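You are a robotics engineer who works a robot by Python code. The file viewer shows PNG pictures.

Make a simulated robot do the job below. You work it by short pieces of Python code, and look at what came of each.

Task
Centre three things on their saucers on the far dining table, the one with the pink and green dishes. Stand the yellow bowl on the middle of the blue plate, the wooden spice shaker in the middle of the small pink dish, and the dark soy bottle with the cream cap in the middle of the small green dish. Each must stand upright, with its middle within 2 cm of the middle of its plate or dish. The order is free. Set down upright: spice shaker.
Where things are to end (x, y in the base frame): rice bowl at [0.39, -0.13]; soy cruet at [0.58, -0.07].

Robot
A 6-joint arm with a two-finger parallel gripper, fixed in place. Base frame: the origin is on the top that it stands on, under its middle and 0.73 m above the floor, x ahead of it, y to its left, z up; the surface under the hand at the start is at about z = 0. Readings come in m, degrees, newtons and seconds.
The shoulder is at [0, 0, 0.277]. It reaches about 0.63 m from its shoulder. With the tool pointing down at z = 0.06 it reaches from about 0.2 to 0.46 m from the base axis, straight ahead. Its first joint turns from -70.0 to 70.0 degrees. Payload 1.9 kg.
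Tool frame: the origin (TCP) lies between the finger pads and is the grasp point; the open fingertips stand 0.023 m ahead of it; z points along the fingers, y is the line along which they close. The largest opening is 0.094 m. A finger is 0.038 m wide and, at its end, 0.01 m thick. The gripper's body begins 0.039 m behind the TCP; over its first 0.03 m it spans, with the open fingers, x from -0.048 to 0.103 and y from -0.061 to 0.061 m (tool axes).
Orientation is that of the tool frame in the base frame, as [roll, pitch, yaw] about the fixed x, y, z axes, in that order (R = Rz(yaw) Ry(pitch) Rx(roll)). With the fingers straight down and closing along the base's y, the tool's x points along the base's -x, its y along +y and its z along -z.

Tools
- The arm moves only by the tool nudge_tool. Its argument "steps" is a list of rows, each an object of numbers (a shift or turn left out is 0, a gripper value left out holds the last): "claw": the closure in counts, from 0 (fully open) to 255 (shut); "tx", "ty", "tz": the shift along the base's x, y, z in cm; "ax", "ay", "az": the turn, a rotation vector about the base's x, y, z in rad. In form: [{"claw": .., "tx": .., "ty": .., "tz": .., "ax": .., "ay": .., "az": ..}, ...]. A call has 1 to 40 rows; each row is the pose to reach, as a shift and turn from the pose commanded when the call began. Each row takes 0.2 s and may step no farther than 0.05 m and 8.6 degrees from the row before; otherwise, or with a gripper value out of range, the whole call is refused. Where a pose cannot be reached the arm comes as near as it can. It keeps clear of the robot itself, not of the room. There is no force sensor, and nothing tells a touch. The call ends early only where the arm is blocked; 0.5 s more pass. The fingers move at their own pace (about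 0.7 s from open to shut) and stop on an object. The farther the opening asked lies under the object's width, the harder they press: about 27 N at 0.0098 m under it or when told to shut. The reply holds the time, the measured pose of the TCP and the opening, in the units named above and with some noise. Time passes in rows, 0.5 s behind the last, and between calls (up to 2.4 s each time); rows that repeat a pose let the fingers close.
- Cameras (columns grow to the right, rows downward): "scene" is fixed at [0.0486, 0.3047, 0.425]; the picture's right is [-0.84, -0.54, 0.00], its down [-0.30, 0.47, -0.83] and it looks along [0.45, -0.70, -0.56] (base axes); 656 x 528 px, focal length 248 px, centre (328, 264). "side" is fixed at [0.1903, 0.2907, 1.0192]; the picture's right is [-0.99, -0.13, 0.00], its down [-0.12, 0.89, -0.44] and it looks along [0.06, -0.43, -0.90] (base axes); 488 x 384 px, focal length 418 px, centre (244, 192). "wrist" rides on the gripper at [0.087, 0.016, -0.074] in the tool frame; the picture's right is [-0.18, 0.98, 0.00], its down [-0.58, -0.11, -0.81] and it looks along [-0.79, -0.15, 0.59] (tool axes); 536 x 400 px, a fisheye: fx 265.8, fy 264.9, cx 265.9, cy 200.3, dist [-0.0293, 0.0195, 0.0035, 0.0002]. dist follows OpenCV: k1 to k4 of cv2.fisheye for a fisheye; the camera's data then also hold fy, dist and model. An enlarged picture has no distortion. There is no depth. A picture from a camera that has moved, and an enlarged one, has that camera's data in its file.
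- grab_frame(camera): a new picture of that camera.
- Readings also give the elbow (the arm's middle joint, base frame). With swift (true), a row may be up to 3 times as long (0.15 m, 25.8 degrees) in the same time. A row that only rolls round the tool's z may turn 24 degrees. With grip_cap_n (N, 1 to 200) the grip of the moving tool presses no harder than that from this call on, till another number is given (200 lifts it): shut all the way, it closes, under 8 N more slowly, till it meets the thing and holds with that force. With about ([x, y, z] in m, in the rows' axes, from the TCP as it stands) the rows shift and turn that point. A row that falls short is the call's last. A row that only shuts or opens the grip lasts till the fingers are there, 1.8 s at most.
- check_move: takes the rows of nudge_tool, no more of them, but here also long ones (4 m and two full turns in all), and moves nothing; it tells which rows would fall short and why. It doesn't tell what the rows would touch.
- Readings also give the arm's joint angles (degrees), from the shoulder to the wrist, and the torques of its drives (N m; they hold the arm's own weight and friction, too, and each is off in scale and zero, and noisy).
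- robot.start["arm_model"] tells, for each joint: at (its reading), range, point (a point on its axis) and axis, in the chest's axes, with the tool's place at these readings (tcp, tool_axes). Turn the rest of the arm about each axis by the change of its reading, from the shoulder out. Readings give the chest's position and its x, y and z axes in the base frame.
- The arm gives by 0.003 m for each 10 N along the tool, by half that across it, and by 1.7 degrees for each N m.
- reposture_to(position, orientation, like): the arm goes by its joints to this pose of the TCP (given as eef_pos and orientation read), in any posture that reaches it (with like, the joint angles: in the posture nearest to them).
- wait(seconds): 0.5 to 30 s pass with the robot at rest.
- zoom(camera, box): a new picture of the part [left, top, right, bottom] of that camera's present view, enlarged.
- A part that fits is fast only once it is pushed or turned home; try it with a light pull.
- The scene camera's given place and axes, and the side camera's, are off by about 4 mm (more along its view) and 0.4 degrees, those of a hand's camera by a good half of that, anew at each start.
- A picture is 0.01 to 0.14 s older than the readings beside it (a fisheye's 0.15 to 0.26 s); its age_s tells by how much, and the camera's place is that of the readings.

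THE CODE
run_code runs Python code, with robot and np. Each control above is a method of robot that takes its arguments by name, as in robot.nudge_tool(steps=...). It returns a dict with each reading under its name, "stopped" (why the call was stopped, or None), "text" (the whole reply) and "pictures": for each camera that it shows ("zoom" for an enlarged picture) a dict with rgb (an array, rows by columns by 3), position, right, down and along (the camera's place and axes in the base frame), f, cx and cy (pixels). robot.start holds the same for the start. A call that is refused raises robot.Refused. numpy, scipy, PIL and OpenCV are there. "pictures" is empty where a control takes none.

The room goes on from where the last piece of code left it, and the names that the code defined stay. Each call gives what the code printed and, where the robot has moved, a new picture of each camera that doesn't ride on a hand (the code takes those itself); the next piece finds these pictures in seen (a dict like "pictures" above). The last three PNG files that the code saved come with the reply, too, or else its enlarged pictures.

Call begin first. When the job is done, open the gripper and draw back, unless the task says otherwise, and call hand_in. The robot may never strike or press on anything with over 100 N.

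Request:
begin()

```text
The code runs in /workdir/runs/start0.
time_s: 0.0
eef_pos: [0.2135, -0.2476, 0.3351]
orientation: [-180.0, 0.1, 179.9]
width: 0.094
joint angles: [49.4, 22.9, 0.0, 74.6, -30.4, 99.2, -79.8]
joint torques: [0.1, -8.97, 0.31, -4.2, 0.02, 0.01, -0.08]
elbow: [0.0791, -0.0924, 0.5042]
chest position: [0.0006, -0.0009, 0.2758]
chest axes: [[1.0, 0.0, 0.0], [0.0, 1.0, 0.0], [0.0, 0.0, 1.0]]
at 0 s; pictures: scene, side
```

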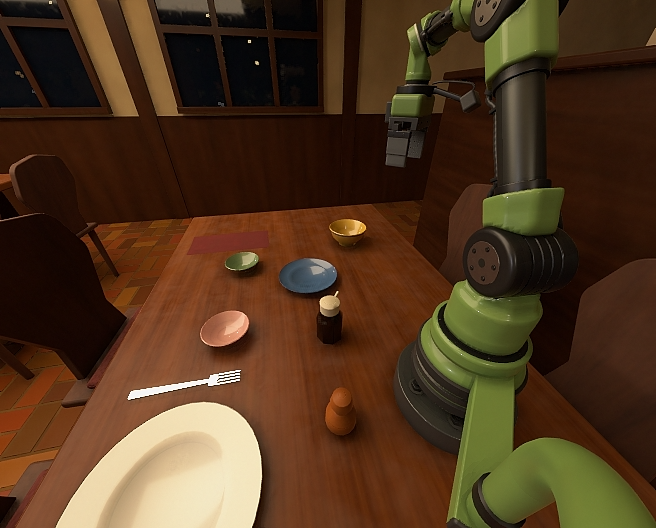

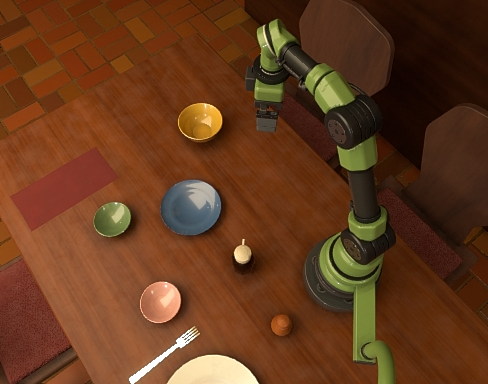

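```python
import json
s=robot.start
for k,v in s.items():
    if k!='pictures': print(k,v)
for k,p in s['pictures'].items():
    print(k,{a:b for a,b in p.items() if a!='rgb'})
w=robot.grab_frame(camera='wrist')
print({a:b for a,b in w['pictures']['wrist'].items() if a!='rgb'})
from PIL import Image
Image.fromarray(w['pictures']['wrist']['rgb']).save('w.png')
z=robot.zoom(camera='side',box=[80,80,320,350]); Image.fromarray(z['pictures']['zoom']['rgb']).save('z1.png')
print({a:b for a,b in z['pictures']['zoom'].items() if a!='rgb'})
z=robot.zoom(camera='scene',box=[180,200,420,450]); Image.fromarray(z['pictures']['zoom']['rgb']).save('z2.png')
```

```text
stopped None
text time_s: 0.0
eef_pos: [0.2135, -0.2476, 0.3351]
orientation: [-180.0, 0.1, 179.9]
width: 0.094
joint angles: [49.4, 22.9, 0.0, 74.6, -30.4, 99.2, -79.8]
joint torques: [0.1, -8.97, 0.31, -4.2, 0.02, 0.01, -0.08]
elbow: [0.0791, -0.0924, 0.5042]
chest position: [0.0006, -0.0009, 0.2758]
chest axes: [[1.0, 0.0, 0.0], [0.0, 1.0, 0.0], [0.0, 0.0, 1.0]]
time_s 0.0
eef_pos [0.2135, -0.2476, 0.3351]
orientation [-180.0, 0.1, 179.9]
width 0.094
joint angles [49.4, 22.9, 0.0, 74.6, -30.4, 99.2, -79.8]
joint torques [0.1, -8.97, 0.31, -4.2, 0.02, 0.01, -0.08]
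elbow [0.0791, -0.0924, 0.5042]
chest position [0.0006, -0.0009, 0.2758]
chest axes [[1.0, 0.0, 0.0], [0.0, 1.0, 0.0], [0.0, 0.0, 1.0]]
arm_model {'at': [49.38, 22.88, 0.0, 74.57, -30.4, 99.19, -79.76], 'range': [[-68.0, 68.0], [-84.0, 118.0], [0.0, 0.0], [2.0, 147.0], [-164.0, 164.0], [-164.0, 164.0], [-172.0, 172.0]], 'point': [[0.0, 0.0, -0.107], [0.0, 0.0, 0.0], [0.0196, -0.0228, 0.0712], [0.0798, -0.093, 0.2279], [0.1237, -0.1442, 0.2436], [0.2125, -0.2478, 0.2258], [0.2126, -0.2478, 0.1658]], 'axis': [[0.0, 0.0, -1.0], [0.7591, 0.651, 0.0], [0.0, 0.0, 0.0], [0.7591, 0.651, 0.0], [0.6455, -0.7527, -0.1297], [0.8528, 0.1529, -0.4993], [0.001, -0.0001, -1.0]], 'slides': [False, False, False, False, False, False, False], 'tcp': [0.2127, -0.2478, 0.0588], 'tool_axes': [[-1.0, 0.0012, -0.001], [0.0012, 1.0, -0.0001], [0.001, -0.0001, -1.0]]}
scene {'position': array([0.0486, 0.3047, 0.425 ]), 'right': array([-0.8402, -0.5423,  0.    ]), 'down': array([-0.3017,  0.4674, -0.831 ]), 'along': array([ 0.4506, -0.6982, -0.5563]), 'f': 248.2, 'cx': 328.0, 'cy': 264.0, 'age_s': 0.019}
wrist {'position': array([ 0.1258, -0.2307,  0.4101]), 'right': array([ 1.855e-01,  9.827e-01, -1.000e-04]), 'down': array([ 0.5809, -0.1096,  0.8066]), 'along': array([ 0.7926, -0.1497, -0.5911]), 'f': 265.8, 'cx': 265.9, 'cy': 200.3, 'fy': 264.9, 'dist': array([-0.0293,  0.0195,  0.0035,  0.0002]), 'model': 'fisheye', 'age_s': 0.209}
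side {'position': array([0.1903, 0.2907, 1.0192]), 'right': array([-0.9915, -0.1301,  0.    ]), 'down': array([-0.117 ,  0.8911, -0.4384]), 'along': array([ 0.0571, -0.4347, -0.8988]), 'f': 418.2, 'cx': 244.0, 'cy': 192.0, 'age_s': 0.02}
{'position': array([ 0.1258, -0.2307,  0.4101]), 'right': array([ 1.855e-01,  9.827e-01, -1.000e-04]), 'down': array([ 0.5809, -0.1096,  0.8066]), 'along': array([ 0.7926, -0.1497, -0.5911]), 'f': 265.8, 'cx': 265.9, 'cy': 200.3, 'fy': 264.9, 'dist': array([-0.0293,  0.0195,  0.0035,  0.0002]), 'model': 'fisheye', 'age_s': 0.209}
{'position': array([0.1903, 0.2907, 1.0192]), 'right': array([-0.9915, -0.1301,  0.    ]), 'down': array([-0.117 ,  0.8911, -0.4384]), 'along': array([ 0.0571, -0.4347, -0.8988]), 'f': 594.8, 'cx': 306.6, 'cy': 159.3, 'age_s': 0.02}
at 0 s; pictures: w.png, z1.png, z2.png
```

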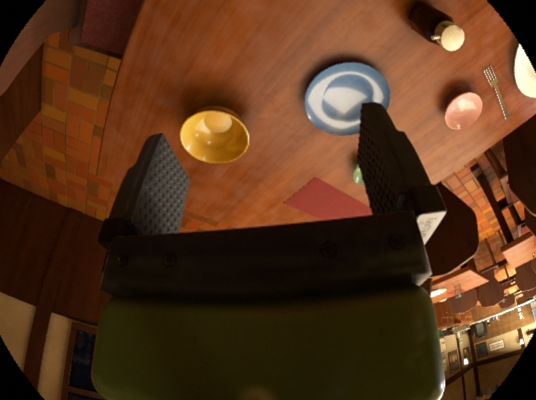

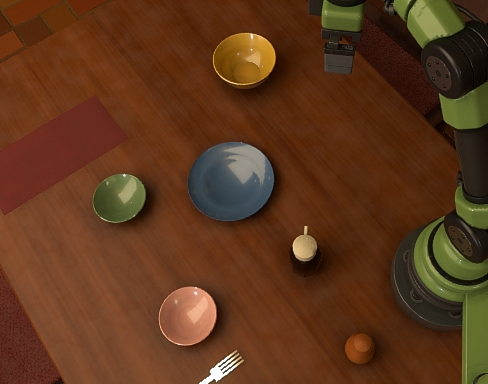

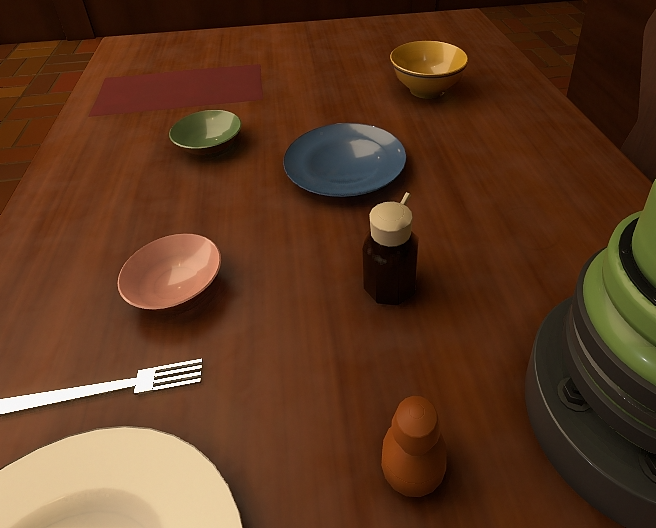

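```python
import cv2
def ray(p,u,v):
    if p.get('model')=='fisheye':
        K=np.array([[p['f'],0,p['cx']],[0,p['fy'],p['cy']],[0,0,1]])
        x,y=cv2.fisheye.undistortPoints(np.array([[[u,v]]],float),K,np.array(p['dist']))[0,0]
    else:
        x=(u-p['cx'])/p['f']; y=(v-p['cy'])/p['f']
    d=np.array(p['along'])+x*np.array(p['right'])+y*np.array(p['down'])
    return np.array(p['position']),d/np.linalg.norm(d)
def atz(p,u,v,z):
    o,d=ray(p,u,v); return o+d*(z-o[2])/d[2]
def tri(*obs):
    A=np.zeros((3,3));b=np.zeros(3);rs=[]
    for p,u,v in obs:
        o,d=ray(p,u,v);M=np.eye(3)-np.outer(d,d);A+=M;b+=M@o;rs.append((o,M))
    X=np.linalg.solve(A,b)
    return X,[round(float(np.linalg.norm(M@(X-o))),4) for o,M in rs]
def proj(p,X):
    X=np.atleast_2d(X)-p['position']
    c=np.stack([X@p['right'],X@p['down'],X@p['along']],1)
    if p.get('model')=='fisheye':
        r=np.hypot(c[:,0],c[:,1]);th=np.arctan2(r,c[:,2]);k=p['dist']
        td=th*(1+k[0]*th**2+k[1]*th**4+k[2]*th**6+k[3]*th**8)
        return np.stack([p['cx']+p['f']*td*c[:,0]/r,p['cy']+p['fy']*td*c[:,1]/r],1)
    return np.stack([p['cx']+p['f']*c[:,0]/c[:,2],p['cy']+p['f']*c[:,1]/c[:,2]],1)
def zm(cam,box,name=None):
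    p=robot.zoom(camera=cam,box=[int(b) for b in box])['pictures']['zoom']
    if name: Image.fromarray(p['rgb']).save(name)
    return p
np.set_printoptions(precision=4,suppress=True)
S=s['pictures']['scene'];D=s['pictures']['side']
for n,a,b in [('bowl',(348,227),(200,121)),('plate',(308,274),(191,207)),('green',(241,261),(112,218)),('pink',(225,328),(160,301)),('cruet',(330,302),(243,254)),('shaker',(341,394),(283,324))]:
    print(n,tri((S,*a),(D,*b)))
Z={}
def box(c,w,cam):
    h=w*(528/656 if cam=='scene' else 384/488)
    return [c[0]-w/2,c[1]-h/2,c[0]+w/2,c[1]+h/2]
Z['bowl_s']=zm('scene',box((348,232),80,'scene'),'a.png')
Z['cruet_s']=zm('scene',box((330,316),80,'scene'),'b.png')
Z['shaker_s']=zm('scene',box((341,410),90,'scene'),'c.png')
```

```text
bowl (array([ 0.4013, -0.3688,  0.0672]), [0.0021, 0.0021])
plate (array([ 0.3859, -0.1245,  0.0297]), [0.0036, 0.0036])
green (array([ 0.5766, -0.0632,  0.0386]), [0.0047, 0.0047])
pink (array([0.4105, 0.1235, 0.0372]), [0.0039, 0.0039])
cruet (array([0.2327, 0.0063, 0.1047]), [0.0034, 0.0034])
shaker (array([0.128 , 0.1459, 0.102 ]), [0.0023, 0.0023])
at 0 s; pictures: a.png, b.png, c.png
```

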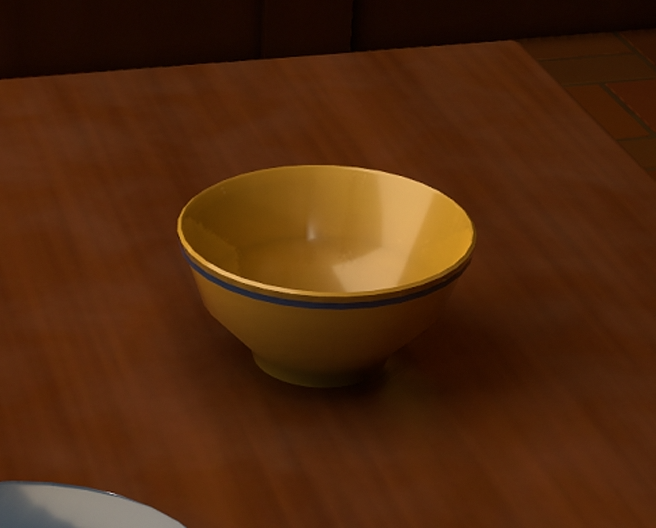

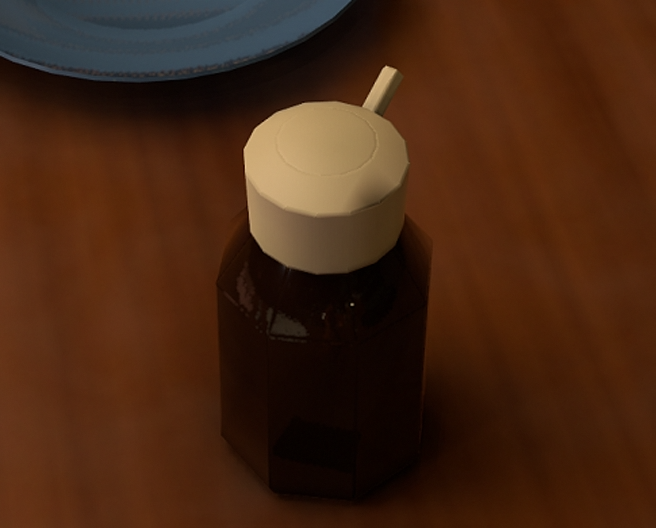

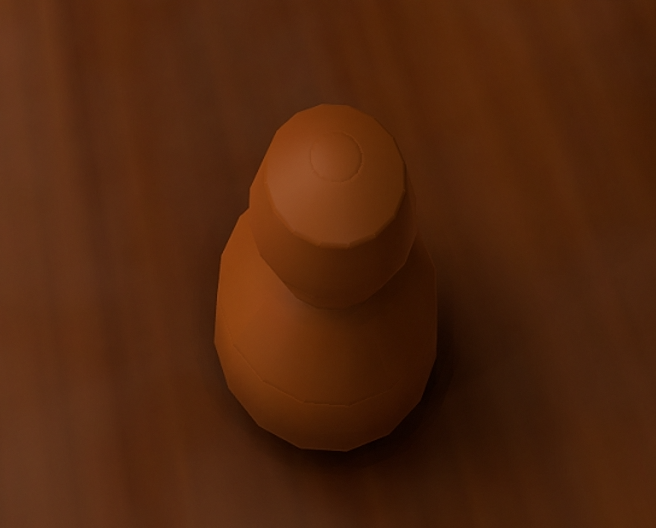

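```python
Z['bowl_d']=zm('side',box((200,123),82,'side'),'a.png')
Z['cruet_d']=zm('side',box((243,256),82,'side'),'b.png')
Z['shaker_d']=zm('side',box((282,324),82,'side'),'c.png')
```

```text
at 0 s; pictures: a.png, b.png, c.png
```

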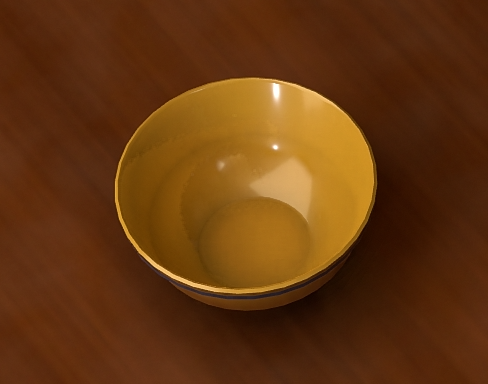

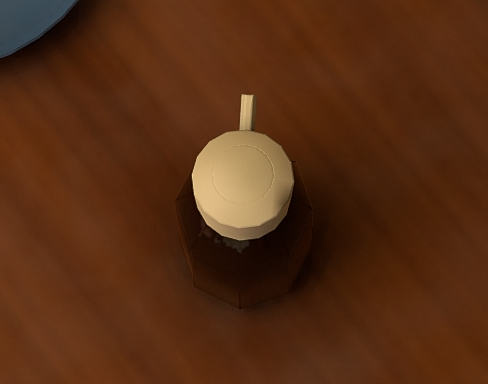

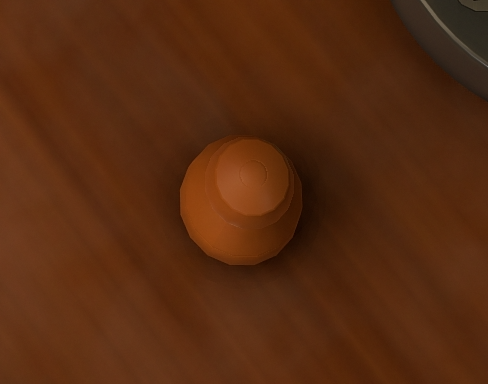

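```python
Z['plate_s']=zm('scene',box((308,276),80,'scene'),'a.png')
Z['green_s']=zm('scene',box((241,263),80,'scene'),'b.png')
Z['pink_s']=zm('scene',box((225,330),80,'scene'),'c.png')
```

```text
at 0 s; pictures: a.png, b.png, c.png
```

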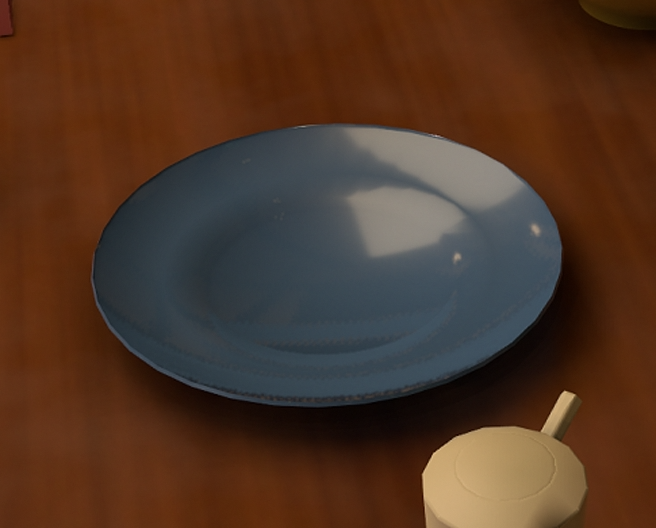

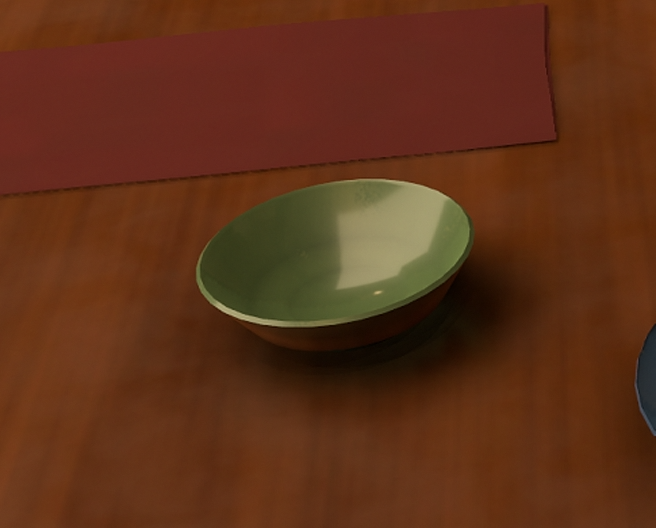

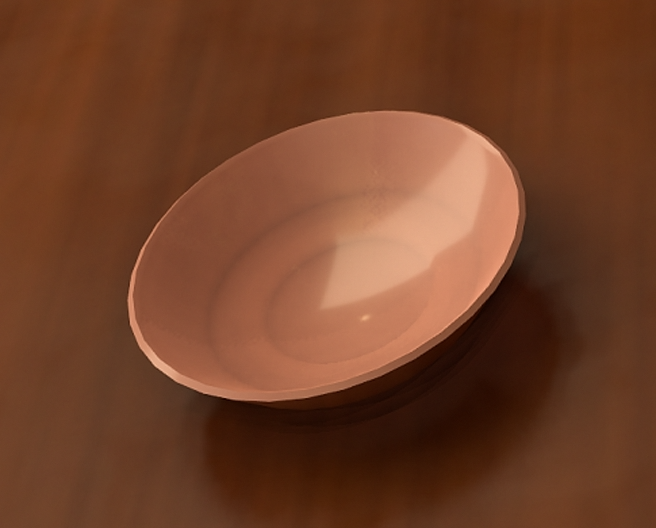

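```python
Z['plate_d']=zm('side',box((191,207),82,'side'),'a.png')
Z['green_d']=zm('side',box((112,218),82,'side'),'b.png')
Z['pink_d']=zm('side',box((160,301),82,'side'),'c.png')
```

```text
at 0 s; pictures: a.png, b.png, c.png
```

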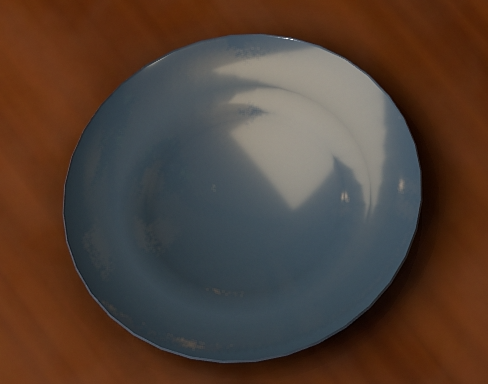

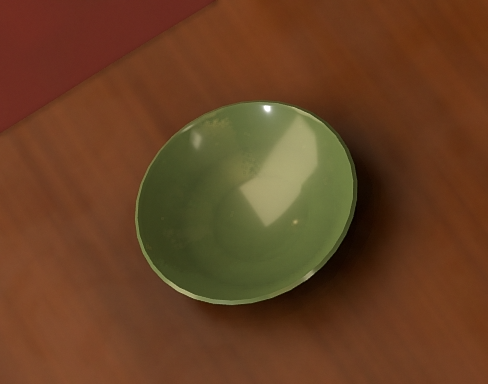

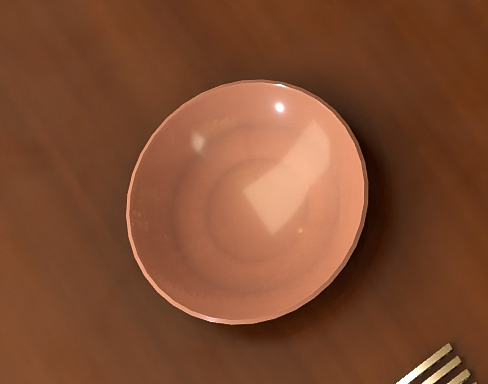

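```python
from scipy.optimize import least_squares
rim={
'bowl_s':[(177,227),(476,232),(320,165),(335,298),(222,180),(430,187),(230,283),(440,277)],
'bowl_d':[(115,190),(377,182),(250,78),(232,293),(150,114),(340,108),(150,262),(340,256)],
'plate_s':[(92,272),(562,255),(335,124),(315,407),(160,173),(500,164),(160,372),(490,361)],
'plate_d':[(64,210),(422,185),(260,34),(230,362),(130,78),(370,78),(120,325),(370,307)],
'green_s':[(196,272),(474,228),(370,179),(285,327),(250,201),(440,193),(230,315),(420,297)],
'green_d':[(136,215),(357,185),(258,102),(228,304),(180,131),(330,127),(165,282),(320,268)],
'pink_s':[(128,300),(525,210),(385,111),(270,401),(220,164),(480,134),(170,378),(440,339)],
'pink_d':[(127,215),(368,190),(255,80),(232,324),(175,110),(335,110),(165,296),(330,283)],
}
def fitc(obs,x0,fixz=None):
    def res(x):
        z=x[3] if fixz is None else fixz
        return np.array([np.linalg.norm(atz(p,u,v,z)[:2]-x[:2])-x[2] for p,pts in obs for u,v in pts])
    r=least_squares(res,x0 if fixz is None else x0[:3]);return r.x,np.std(r.fun)
for n,x0 in [('bowl',[.4,-.37,.06,.06]),('plate',[.39,-.13,.07,.02]),('green',[.58,-.07,.04,.03]),('pink',[.41,.12,.04,.03])]:
    x,e=fitc([(Z[n+'_s'],rim[n+'_s']),(Z[n+'_d'],rim[n+'_d'])],x0);print(n,x,e)
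    for dz in (0,-.005,-.01):
        print('   ',x[3]+dz,[fitc([(Z[n+c],rim[n+c])],x0,x[3]+dz)[0] for c in ('_s','_d')])
print('cruet top',tri((Z['cruet_s'],326,142),(Z['cruet_d'],243,174)))
print('spout',tri((Z['cruet_s'],394,70),(Z['cruet_d'],248,96)))
print('shaker top',tri((Z['shaker_s'],335,156),(Z['shaker_d'],253,175)))
```

```text
bowl [ 0.4017 -0.3691  0.0617  0.0665] 0.0025670956903736265
    0.0665222259203973 [array([ 0.4045, -0.3671,  0.0624]), array([ 0.3991, -0.3709,  0.0611])]
    0.06152222592039731 [array([ 0.4095, -0.3765,  0.0633]), array([ 0.4001, -0.3744,  0.0614])]
    0.0565222259203973 [array([ 0.4145, -0.3858,  0.0642]), array([ 0.4012, -0.3779,  0.0617])]
plate [ 0.3871 -0.1264  0.0787  0.0274] 0.00263083297956146
    0.027399966206958046 [array([ 0.3897, -0.1238,  0.0787]), array([ 0.3845, -0.1289,  0.0785])]
    0.022399966206958045 [array([ 0.394 , -0.1292,  0.0797]), array([ 0.3855, -0.131 ,  0.0789])]
    0.017399966206958044 [array([ 0.3983, -0.1346,  0.0807]), array([ 0.3864, -0.1331,  0.0793])]
green [ 0.573  -0.0615  0.0471  0.0411] 0.0023565317489432623
    0.04113773221727495 [array([ 0.5749, -0.0592,  0.0475]), array([ 0.5716, -0.064 ,  0.0467])]
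    0.036137732217274954 [array([ 0.5818, -0.064 ,  0.0481]), array([ 0.5735, -0.0658,  0.0469])]
    0.03113773221727495 [array([ 0.5886, -0.0687,  0.0487]), array([ 0.5755, -0.0676,  0.0471])]
pink [0.4076 0.1246 0.0467 0.0415] 0.0022780652326409114
    0.0414844666373977 [array([0.4092, 0.1273, 0.0464]), array([0.4064, 0.1218, 0.0469])]
    0.036484466637397704 [array([0.4139, 0.125 , 0.047 ]), array([0.4075, 0.1209, 0.0471])]
    0.0314844666373977 [array([0.4186, 0.1227, 0.0476]), array([0.4086, 0.1201, 0.0474])]
cruet top (array([0.2341, 0.0037, 0.1062]), [0.0042, 0.0042])
spout (array([ 0.2361, -0.0294,  0.1034]), [0.0035, 0.0035])
shaker top (array([0.1282, 0.1384, 0.0899]), [0.0044, 0.0044])
at 0 s; pictures: none, as the robot has not moved
```

```python
from scipy.spatial.transform import Rotation as Rot, Slerp
am=s['arm_model'];CH=np.array([0,0,0.277])
AX=np.array(am['axis']);PT=np.array(am['point'])+CH;AT=np.array(am['at']);RG=np.array(am['range'])
T0=np.array(am['tcp'])+CH;R0=np.array(am['tool_axes']).T
J=[0,1,3,4,5,6]
def fk(q,full=False):
    R=np.eye(3);t=np.zeros(3);pts=[]
    for j in J:
        pts.append(R@PT[j]+t)
        Rj=Rot.from_rotvec(AX[j]/np.linalg.norm(AX[j])*np.radians(q[j]-AT[j])).as_matrix()
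        t=t+R@(PT[j]-Rj@PT[j]);R=R@Rj
    return (R@T0+t,R@R0,np.array(pts)) if full else (R@T0+t,R@R0)
def ik(p,R,q0):
    def res(x):
        q=np.zeros(7);q[J]=x;pp,RR=fk(q)
        return np.r_[pp-p,0.2*Rot.from_matrix(RR@R.T).as_rotvec()]
    r=least_squares(res,np.clip(np.array(q0,float)[J],RG[J,0]+.01,RG[J,1]-.01),bounds=(RG[J,0],RG[J,1]))
    q=np.zeros(7);q[J]=r.x;return q,np.linalg.norm(r.fun)
def allik(p,R,n=14):
    rng=np.random.default_rng(0);out=[]
    for i in range(n):
        q0=np.array([-np.degrees(np.arctan2(p[1],p[0])),40,0,70,*rng.uniform(-160,160,3)])
        q,e=ik(p,R,q0)
        if e<5e-4 and not any(np.abs(q-o).max()<3 for o in out): out.append(q)
    return [np.round(o,0) for o in out]
def ori(az,tilt,roll=0):
    # tool points along azimuth az, tilted from straight down; roll 0: camera behind/below, 180: camera ahead/above
    return (Rot.from_euler('z',az,degrees=True)*Rot.from_euler('y',-tilt,degrees=True)).as_matrix()@np.diag([-1,1,-1.])@Rot.from_euler('z',roll,degrees=True).as_matrix()
print('cruet place')
for t in (50,55,60,65,70):
    for z in (0.07,0.09): print(t,z,allik(np.array([.58,-.067,z]),ori(-6.6,t,180),8))
print('cruet pick')
for az in (-90,-60,-45,45,60,90): print(az,allik(np.array([.234,.002,.06]),ori(az,60,180),8))
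print('bowl')
for roll in(90,-90): print(roll,allik(np.array([.361,-.336,.045]),ori(-43,25,roll),8),allik(np.array([.335,-.111,.055]),ori(-18,25,roll),8))
print('shaker')
for roll in(0,90,-90,180): print(roll,allik(np.array([.128,.138,.07]),ori(47,0,roll),8),allik(np.array([.41,.122,.08]),ori(16,0,roll),8))
```

```text
cruet place
50 0.07 []
50 0.09 []
55 0.07 []
55 0.09 []
60 0.07 []
60 0.09 []
65 0.07 []
65 0.09 []
70 0.07 []
70 0.09 []
cruet pick
-90 [array([ -32.,   69.,    0.,  110.,  142.,  -71., -161.]), array([-32.,  69.,   0., 110., -77.,  71., -20.])]
-60 [array([ -38.,   70.,    0.,  130.,  106.,  -70., -138.]), array([ -38.,   70.,    0.,  130., -113.,   70.,    3.])]
-45 [array([ -38.,   73.,    0.,  139.,   91.,  -81., -123.]), array([ -38.,   73.,    0.,  139., -135.,   81.,   11.])]
45 [array([ 37.,  73.,   0., 139., -43., -82., 169.]), array([ 37.,  73.,   0., 139.,  90.,  82., -58.])]
60 [array([ 37.,  70.,   0., 130.,  75.,  70., -43.])]
90 [array([  31.,   69.,    0.,  111., -102.,  -71., -160.]), array([ 31.,  69.,   0., 111.,  39.,  71., -19.])]
bowl
90 [array([43., 76.,  0., 56., -7., 26., 83.])] [array([ 18.,  56.,   0., 115.,   4., -18.,  95.])]
-90 [array([ 43.,  76.,   0.,  56.,  -7.,  26., -97.])] [array([ 18.,  56.,   0., 115.,   4., -18., -85.])]
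shaker
0 [array([-47.,  45.,   0., 145.,   3., -12.,   3.])] [array([-17.,  69.,   0.,  57., -17.,  63., -17.]), array([ -17.,   69.,    0.,   57., -163.,  -63., -162.])]
90 [array([-47.,  45.,   0., 145.,   3., -12.,  93.])] [array([ -17.,   69.,    0.,   57., -163.,  -63.,  -72.]), array([-17.,  69.,   0.,  57., -17.,  63.,  73.])]
-90 [array([-47.,  45.,   0., 145.,   3., -12., -87.])] [array([ -17.,   69.,    0.,   57.,  -17.,   63., -107.])]
180 [] [array([-17.,  69.,   0.,  57., -17.,  63., 163.]), array([ -17.,   69.,    0.,   57., -163.,  -63.,   18.])]
at 0 s; pictures: none, as the robot has not moved
```

```python
g1=zm('side',[270,200,488,384],'a.png')
g2=zm('scene',[360,50,500,180],'b.png')
g3=zm('side',[220,40,320,140],'c.png')
```

```text
at 0 s; pictures: a.png, b.png, c.png
```

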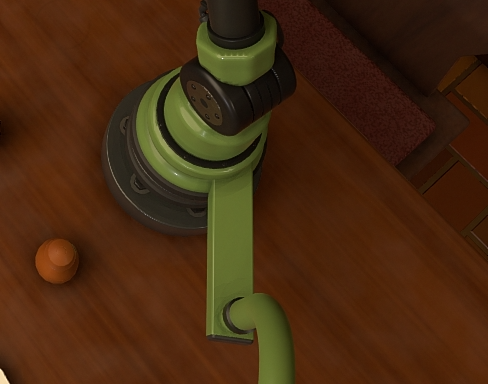

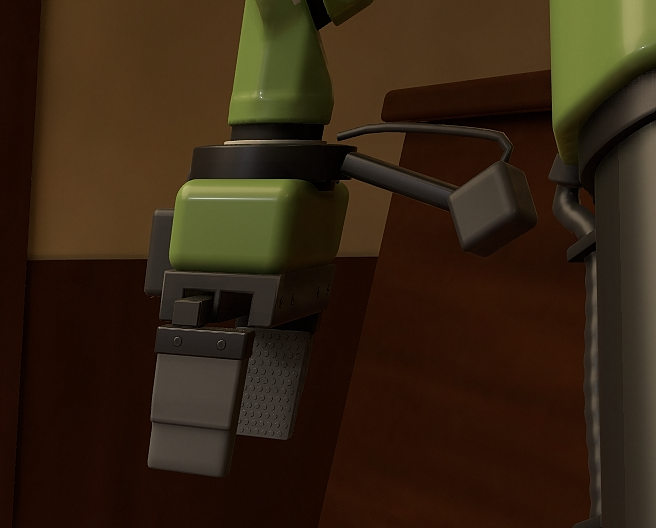

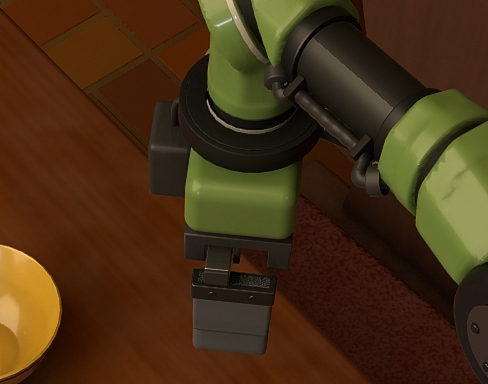

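```python
for t in (50,55,60,70):
    for z in (0.07,0.09):
        for az in (-27,-17,-6.6,3,13):
            p=np.array([.58,-.067,z]);R=ori(az,t,180)
            wc=p-0.167*R[:,2]
            print(t,z,az,round(np.linalg.norm(wc-CH),4),allik(p,R,6))
```

```text
50 0.07 -27 0.4766 []
50 0.07 -17 0.4693 []
50 0.07 -6.6 0.4667 []
50 0.07 3 0.4689 []
50 0.07 13 0.4759 []
50 0.09 -27 0.4729 []
50 0.09 -17 0.4655 []
50 0.09 -6.6 0.4628 []
50 0.09 3 0.4651 []
50 0.09 13 0.4721 []
55 0.07 -27 0.4714 []
55 0.07 -17 0.4635 []
55 0.07 -6.6 0.4607 []
55 0.07 3 0.4631 [array([   9.,   99.,    0.,   12., -140.,  -21.,  -36.]), array([  9.,  99.,   0.,  12.,  30.,  21., 134.])]
55 0.07 13 0.4706 []
55 0.09 -27 0.4671 []
55 0.09 -17 0.4591 [array([   3.,   90.,    0.,   26.,  -54.,   17., -127.]), array([  3.,  90.,   0.,  26., 134., -17.,  61.])]
55 0.09 -6.6 0.4563 []
55 0.09 3 0.4587 [array([   9.,   89.,    0.,   27., -127.,  -16.,  -52.]), array([  9.,  89.,   0.,  27.,  45.,  16., 120.])]
55 0.09 13 0.4663 []
60 0.07 -27 0.4677 []
60 0.07 -17 0.4593 [array([  3.,  94.,   0.,  26., -91.,  14., -89.]), array([  3.,  94.,   0.,  26.,  96., -14.,  98.])]
60 0.07 -6.6 0.4563 []
60 0.07 3 0.4588 [array([ 10.,  94.,   0.,  27., -86., -13., -94.]), array([10., 94.,  0., 27., 88., 13., 80.])]
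60 0.07 13 0.4669 []
60 0.09 -27 0.4629 [array([  0.,  98.,   0.,  12., 126., -30.,  81.]), array([   0.,   98.,    0.,   12.,  -70.,   30., -114.])]
60 0.09 -17 0.4543 [array([  3.,  88.,   0.,  34.,  86., -14., 108.]), array([   3.,   88.,    0.,   34., -101.,   14.,  -79.])]
60 0.09 -6.6 0.4513 []
60 0.09 3 0.4539 [array([  10.,   88.,    0.,   35.,  -76.,  -13., -104.]), array([10., 88.,  0., 35., 97., 13., 70.])]
60 0.09 13 0.462 [array([  13.,   95.,    0.,   19., -105.,  -28.,  -73.]), array([13., 95.,  0., 19., 61., 28., 93.])]
70 0.07 -27 0.465 []
70 0.07 -17 0.4558 [array([  3.,  95.,   0.,  32.,  46., -24., 153.]), array([   3.,   95.,    0.,   32., -147.,   24.,  -39.])]
70 0.07 -6.6 0.4525 []
70 0.07 3 0.4553 [array([  10.,   95.,    0.,   33.,  -30.,  -24., -144.]), array([ 10.,  95.,   0.,  33., 137.,  24.,  24.])]
70 0.07 13 0.464 []
70 0.09 -27 0.459 [array([ -1.,  95.,   0.,  27.,  80., -32., 128.]), array([  -1.,   95.,    0.,   27., -116.,   32.,  -68.])]
70 0.09 -17 0.4496 [array([  3.,  89.,   0.,  40.,  43., -26., 157.]), array([   3.,   89.,    0.,   40., -150.,   26.,  -36.])]
70 0.09 -6.6 0.4462 []
70 0.09 3 0.4491 [array([  10.,   89.,    0.,   40.,  -27.,  -26., -146.]), array([ 10.,  89.,   0.,  40., 139.,  26.,  21.])]
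70 0.09 13 0.458 [array([  13.,   94.,    0.,   29.,  -61.,  -31., -115.]), array([ 13.,  94.,   0.,  29., 103.,  31.,  49.])]
at 0 s; pictures: none, as the robot has not moved
```

```python
st={'r':s}
def pose(r=None):
    r=r or st['r'];return np.array(r['eef_pos']),Rot.from_euler('xyz',r['orientation'],degrees=True).as_matrix()
def rows_for(wps,v=0.03,w=6.5,hold=1):
    p0,Rr=pose();pa,Ra=p0,Rr;rows=[]
    for p,R in wps:
        p=np.array(p,float);R=Ra if R is None else R
        rv=Rot.from_matrix(R@Ra.T).as_rotvec()
        n=max(2,int(np.ceil(1.3*max(np.linalg.norm(p-pa)/v,np.degrees(np.linalg.norm(rv))/w))))
        for i in range(1,n+1):
            u=i/n;u=0.5*u+0.5*(3*u*u-2*u**3)
            pp=pa+(p-pa)*u;RR=Rot.from_rotvec(rv*u).as_matrix()@Ra
            rows.append((pp,RR))
        pa,Ra=p,R
    return rows+[rows[-1]]*hold
def tosteps(rows,p0,Rr,claw=None):
    out=[]
    for pp,RR in rows:
        d=(pp-p0)*100;a=Rot.from_matrix(RR@Rr.T).as_rotvec()
        o=dict(tx=float(d[0]),ty=float(d[1]),tz=float(d[2]),ax=float(a[0]),ay=float(a[1]),az=float(a[2]))
        if claw is not None:o['claw']=claw
        out.append(o)
    return out
def sim(rows,q=None,pr=True):
    q=np.array(st['r']['joint angles'] if q is None else q);Q=[q];E=[]
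    for pp,RR in rows:
        q,e=ik(pp,RR,q);Q.append(q);E.append(e)
    Q=np.array(Q)
    if pr:print('sim n',len(rows),'maxerr %.4f'%max(E),'maxstep',np.abs(np.diff(Q,axis=0)).max(0).round(0),'end',Q[-1].round(0))
    return Q,max(E)
def show(r): print('t',r['time_s'],r['eef_pos'],r['orientation'],'w',r['width'],'q',r['joint angles'],'tau',r['joint torques'],'stopped',r['stopped'])
def go(wps,v=0.03,w=6.5,claw=None,hold=1,force=False,**kw):
    rows=rows_for(wps,v,w,hold);Q,e=sim(rows,pr=False)
    if (e>0.002 or np.abs(np.diff(Q,axis=0)).max()>30) and not force:
        sim(rows);raise RuntimeError('path not ok')
    p0,Rr=pose()
    for i in range(0,len(rows),40):
        ch=rows[i:i+40]
        r=robot.nudge_tool(steps=tosteps(ch,p0,Rr,claw),**kw);st['r']=r
        p0,Rr=ch[-1]
        if r['stopped'] or np.linalg.norm(np.array(r['eef_pos'])-p0)>0.008:
            show(r);print(r['text']);raise RuntimeError('stopped or short')
    show(r);return r
def grip(c,n=1,**kw):
    r=robot.nudge_tool(steps=[{'claw':c}]*n,**kw);st['r']=r;show(r);return r
W={}
def wr(key,name=None):
    p=robot.grab_frame(camera='wrist')['pictures']['wrist'];p['tool']=pose();W[key]=p
    if name: Image.fromarray(p['rgb']).resize((1072,800),Image.LANCZOS).save(name)
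    return p
r=go([([0.33,-0.31,0.17],ori(-35,0,0))]);wr('b1','a.png')
r=go([([0.36,-0.10,0.19],ori(0,10,0))]);wr('p1','b.png')
r=go([([0.47,-0.06,0.16],ori(-5,15,0))]);wr('g1','c.png')
```

```text
t 3.0 [0.3292, -0.3088, 0.17] [-179.9, -0.1, 144.9] w 0.094 q [43.2, 68.3, 0.0, 32.1, -28.9, 95.5, -37.1] tau [-0.16, -13.86, 0.23, -4.01, 0.09, -0.05, -0.03] stopped None
t 5.4 [0.3592, -0.1017, 0.19] [-180.0, 9.8, -180.0] w 0.094 q [17.0, 37.4, 0.0, 92.9, -7.9, 47.0, -32.6] tau [-0.13, -10.5, 0.27, -3.73, 0.11, -0.03, -0.14] stopped None
t 7.4 [0.4705, -0.0583, 0.1613] [180.0, 15.4, 175.2] w 0.094 q [7.4, 60.1, 0.0, 54.4, -14.8, 58.6, -18.8] tau [0.13, -13.05, 0.33, -4.4, 0.08, -0.27, -0.07] stopped None
at 7 s; pictures: scene, side, a.png, b.png, c.png
```

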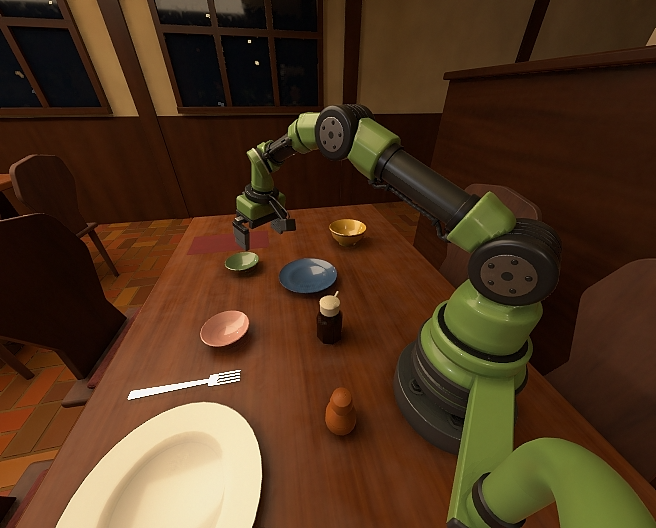

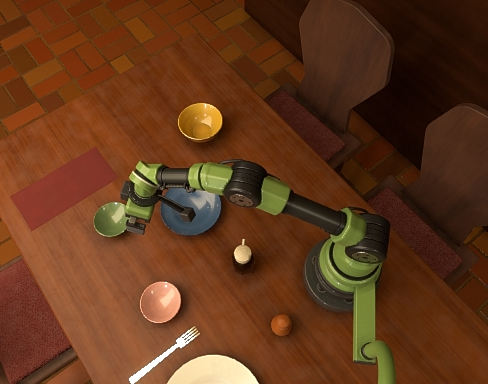

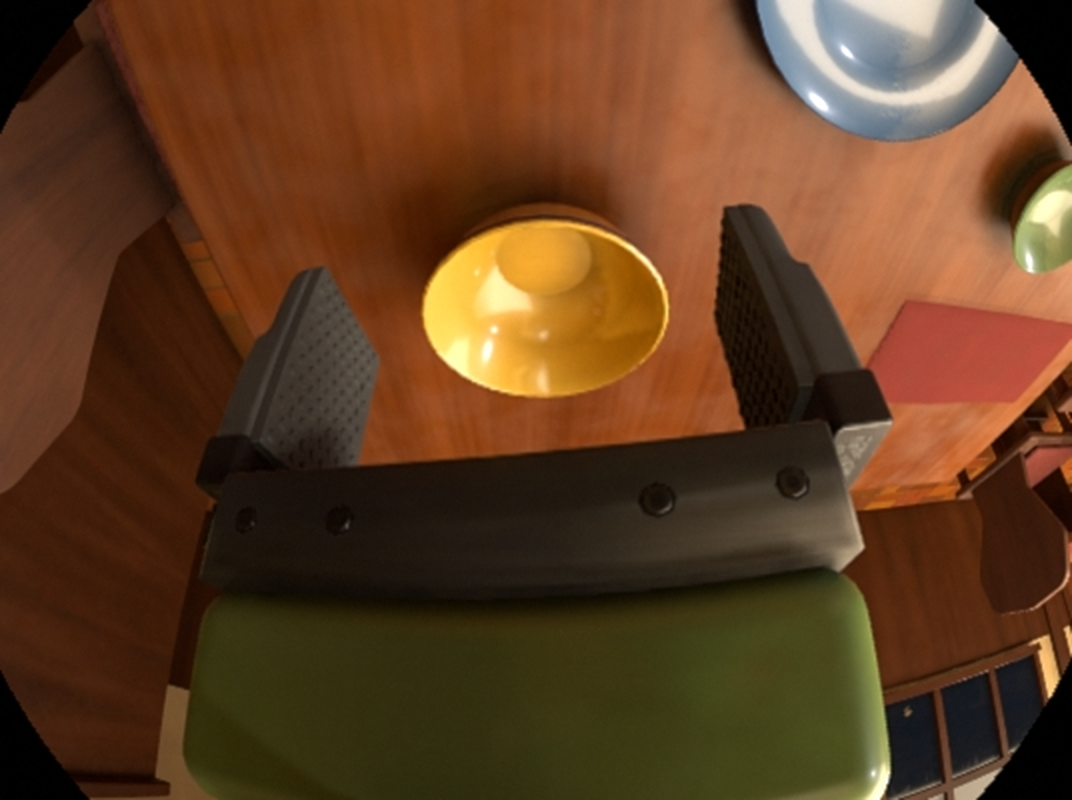

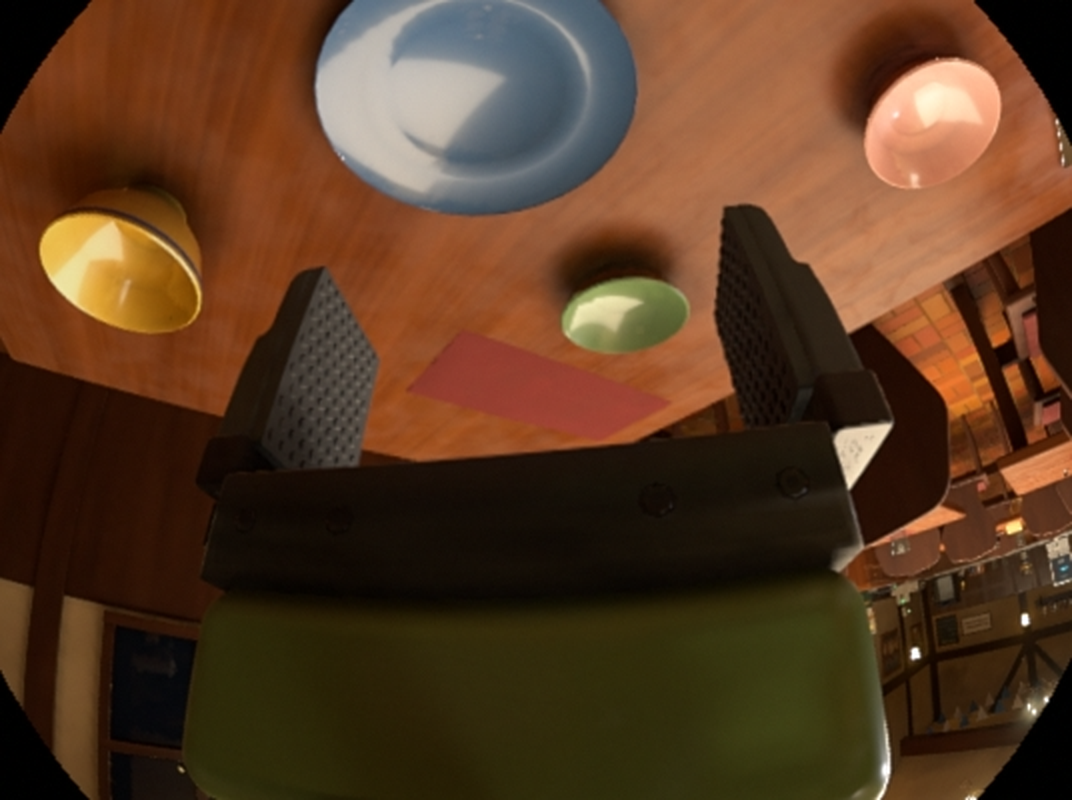

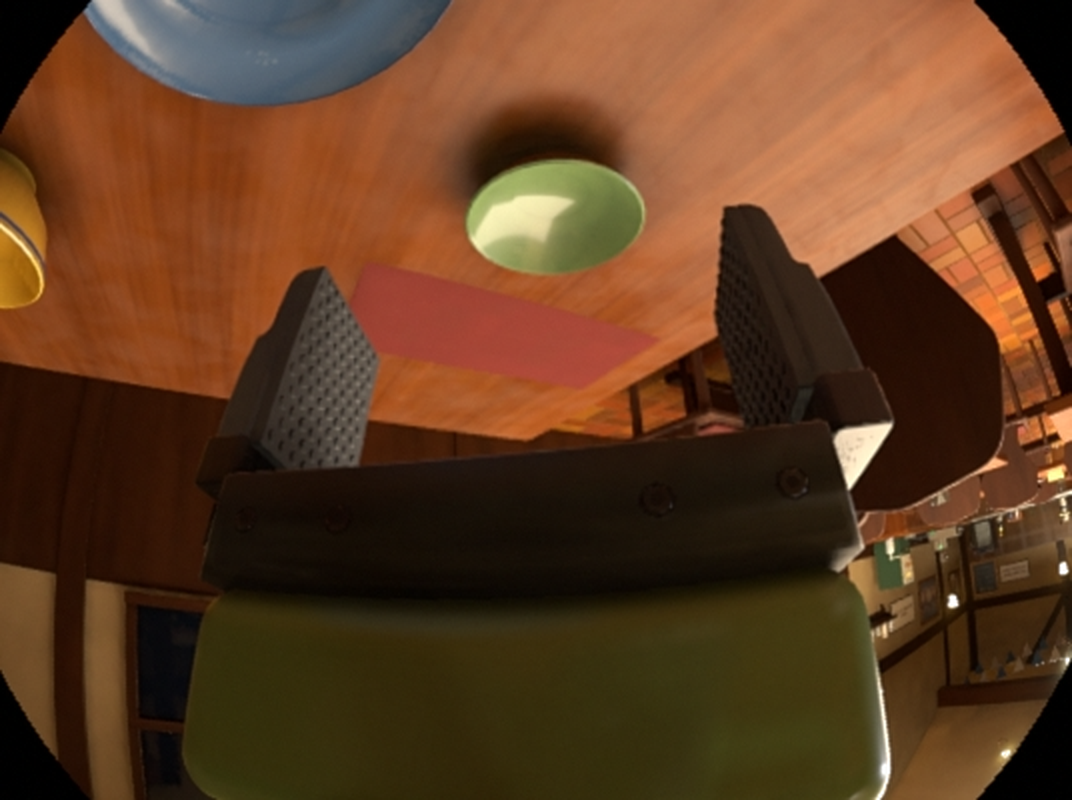

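```python
r=go([([0.38,0.10,0.16],ori(10,0,0))]);wr('k1','a.png')
r=go([([0.40,0.0,0.17],ori(0,0,90))],w=8);wr('k2','b.png')
r=go([([0.39,0.07,0.17],ori(0,0,170))],w=8);wr('k3','c.png')
```

```text
t 9.7 [0.3793, 0.0991, 0.1602] [-179.9, -0.3, -170.1] w 0.094 q [-14.7, 50.1, 0.0, 75.2, -17.6, 64.4, -12.6] tau [-0.32, -11.26, 0.25, -3.87, 0.09, 0.09, -0.04] stopped None
t 13.5 [0.4019, -0.0019, 0.1684] [-179.9, 0.0, 89.7] w 0.094 q [0.2, 51.0, 0.0, 70.2, -18.9, 69.0, 71.1] tau [0.05, -11.58, 0.28, -4.04, 0.0, -0.03, -0.03] stopped None
t 16.6 [0.39, 0.0715, 0.1714] [179.7, 0.2, 10.3] w 0.094 q [-10.4, 49.6, 0.0, 72.7, -18.9, 67.9, 161.6] tau [0.06, -11.02, 0.24, -4.24, -0.02, 0.07, -0.02] stopped None
at 17 s; pictures: scene, side, a.png, b.png, c.png
```

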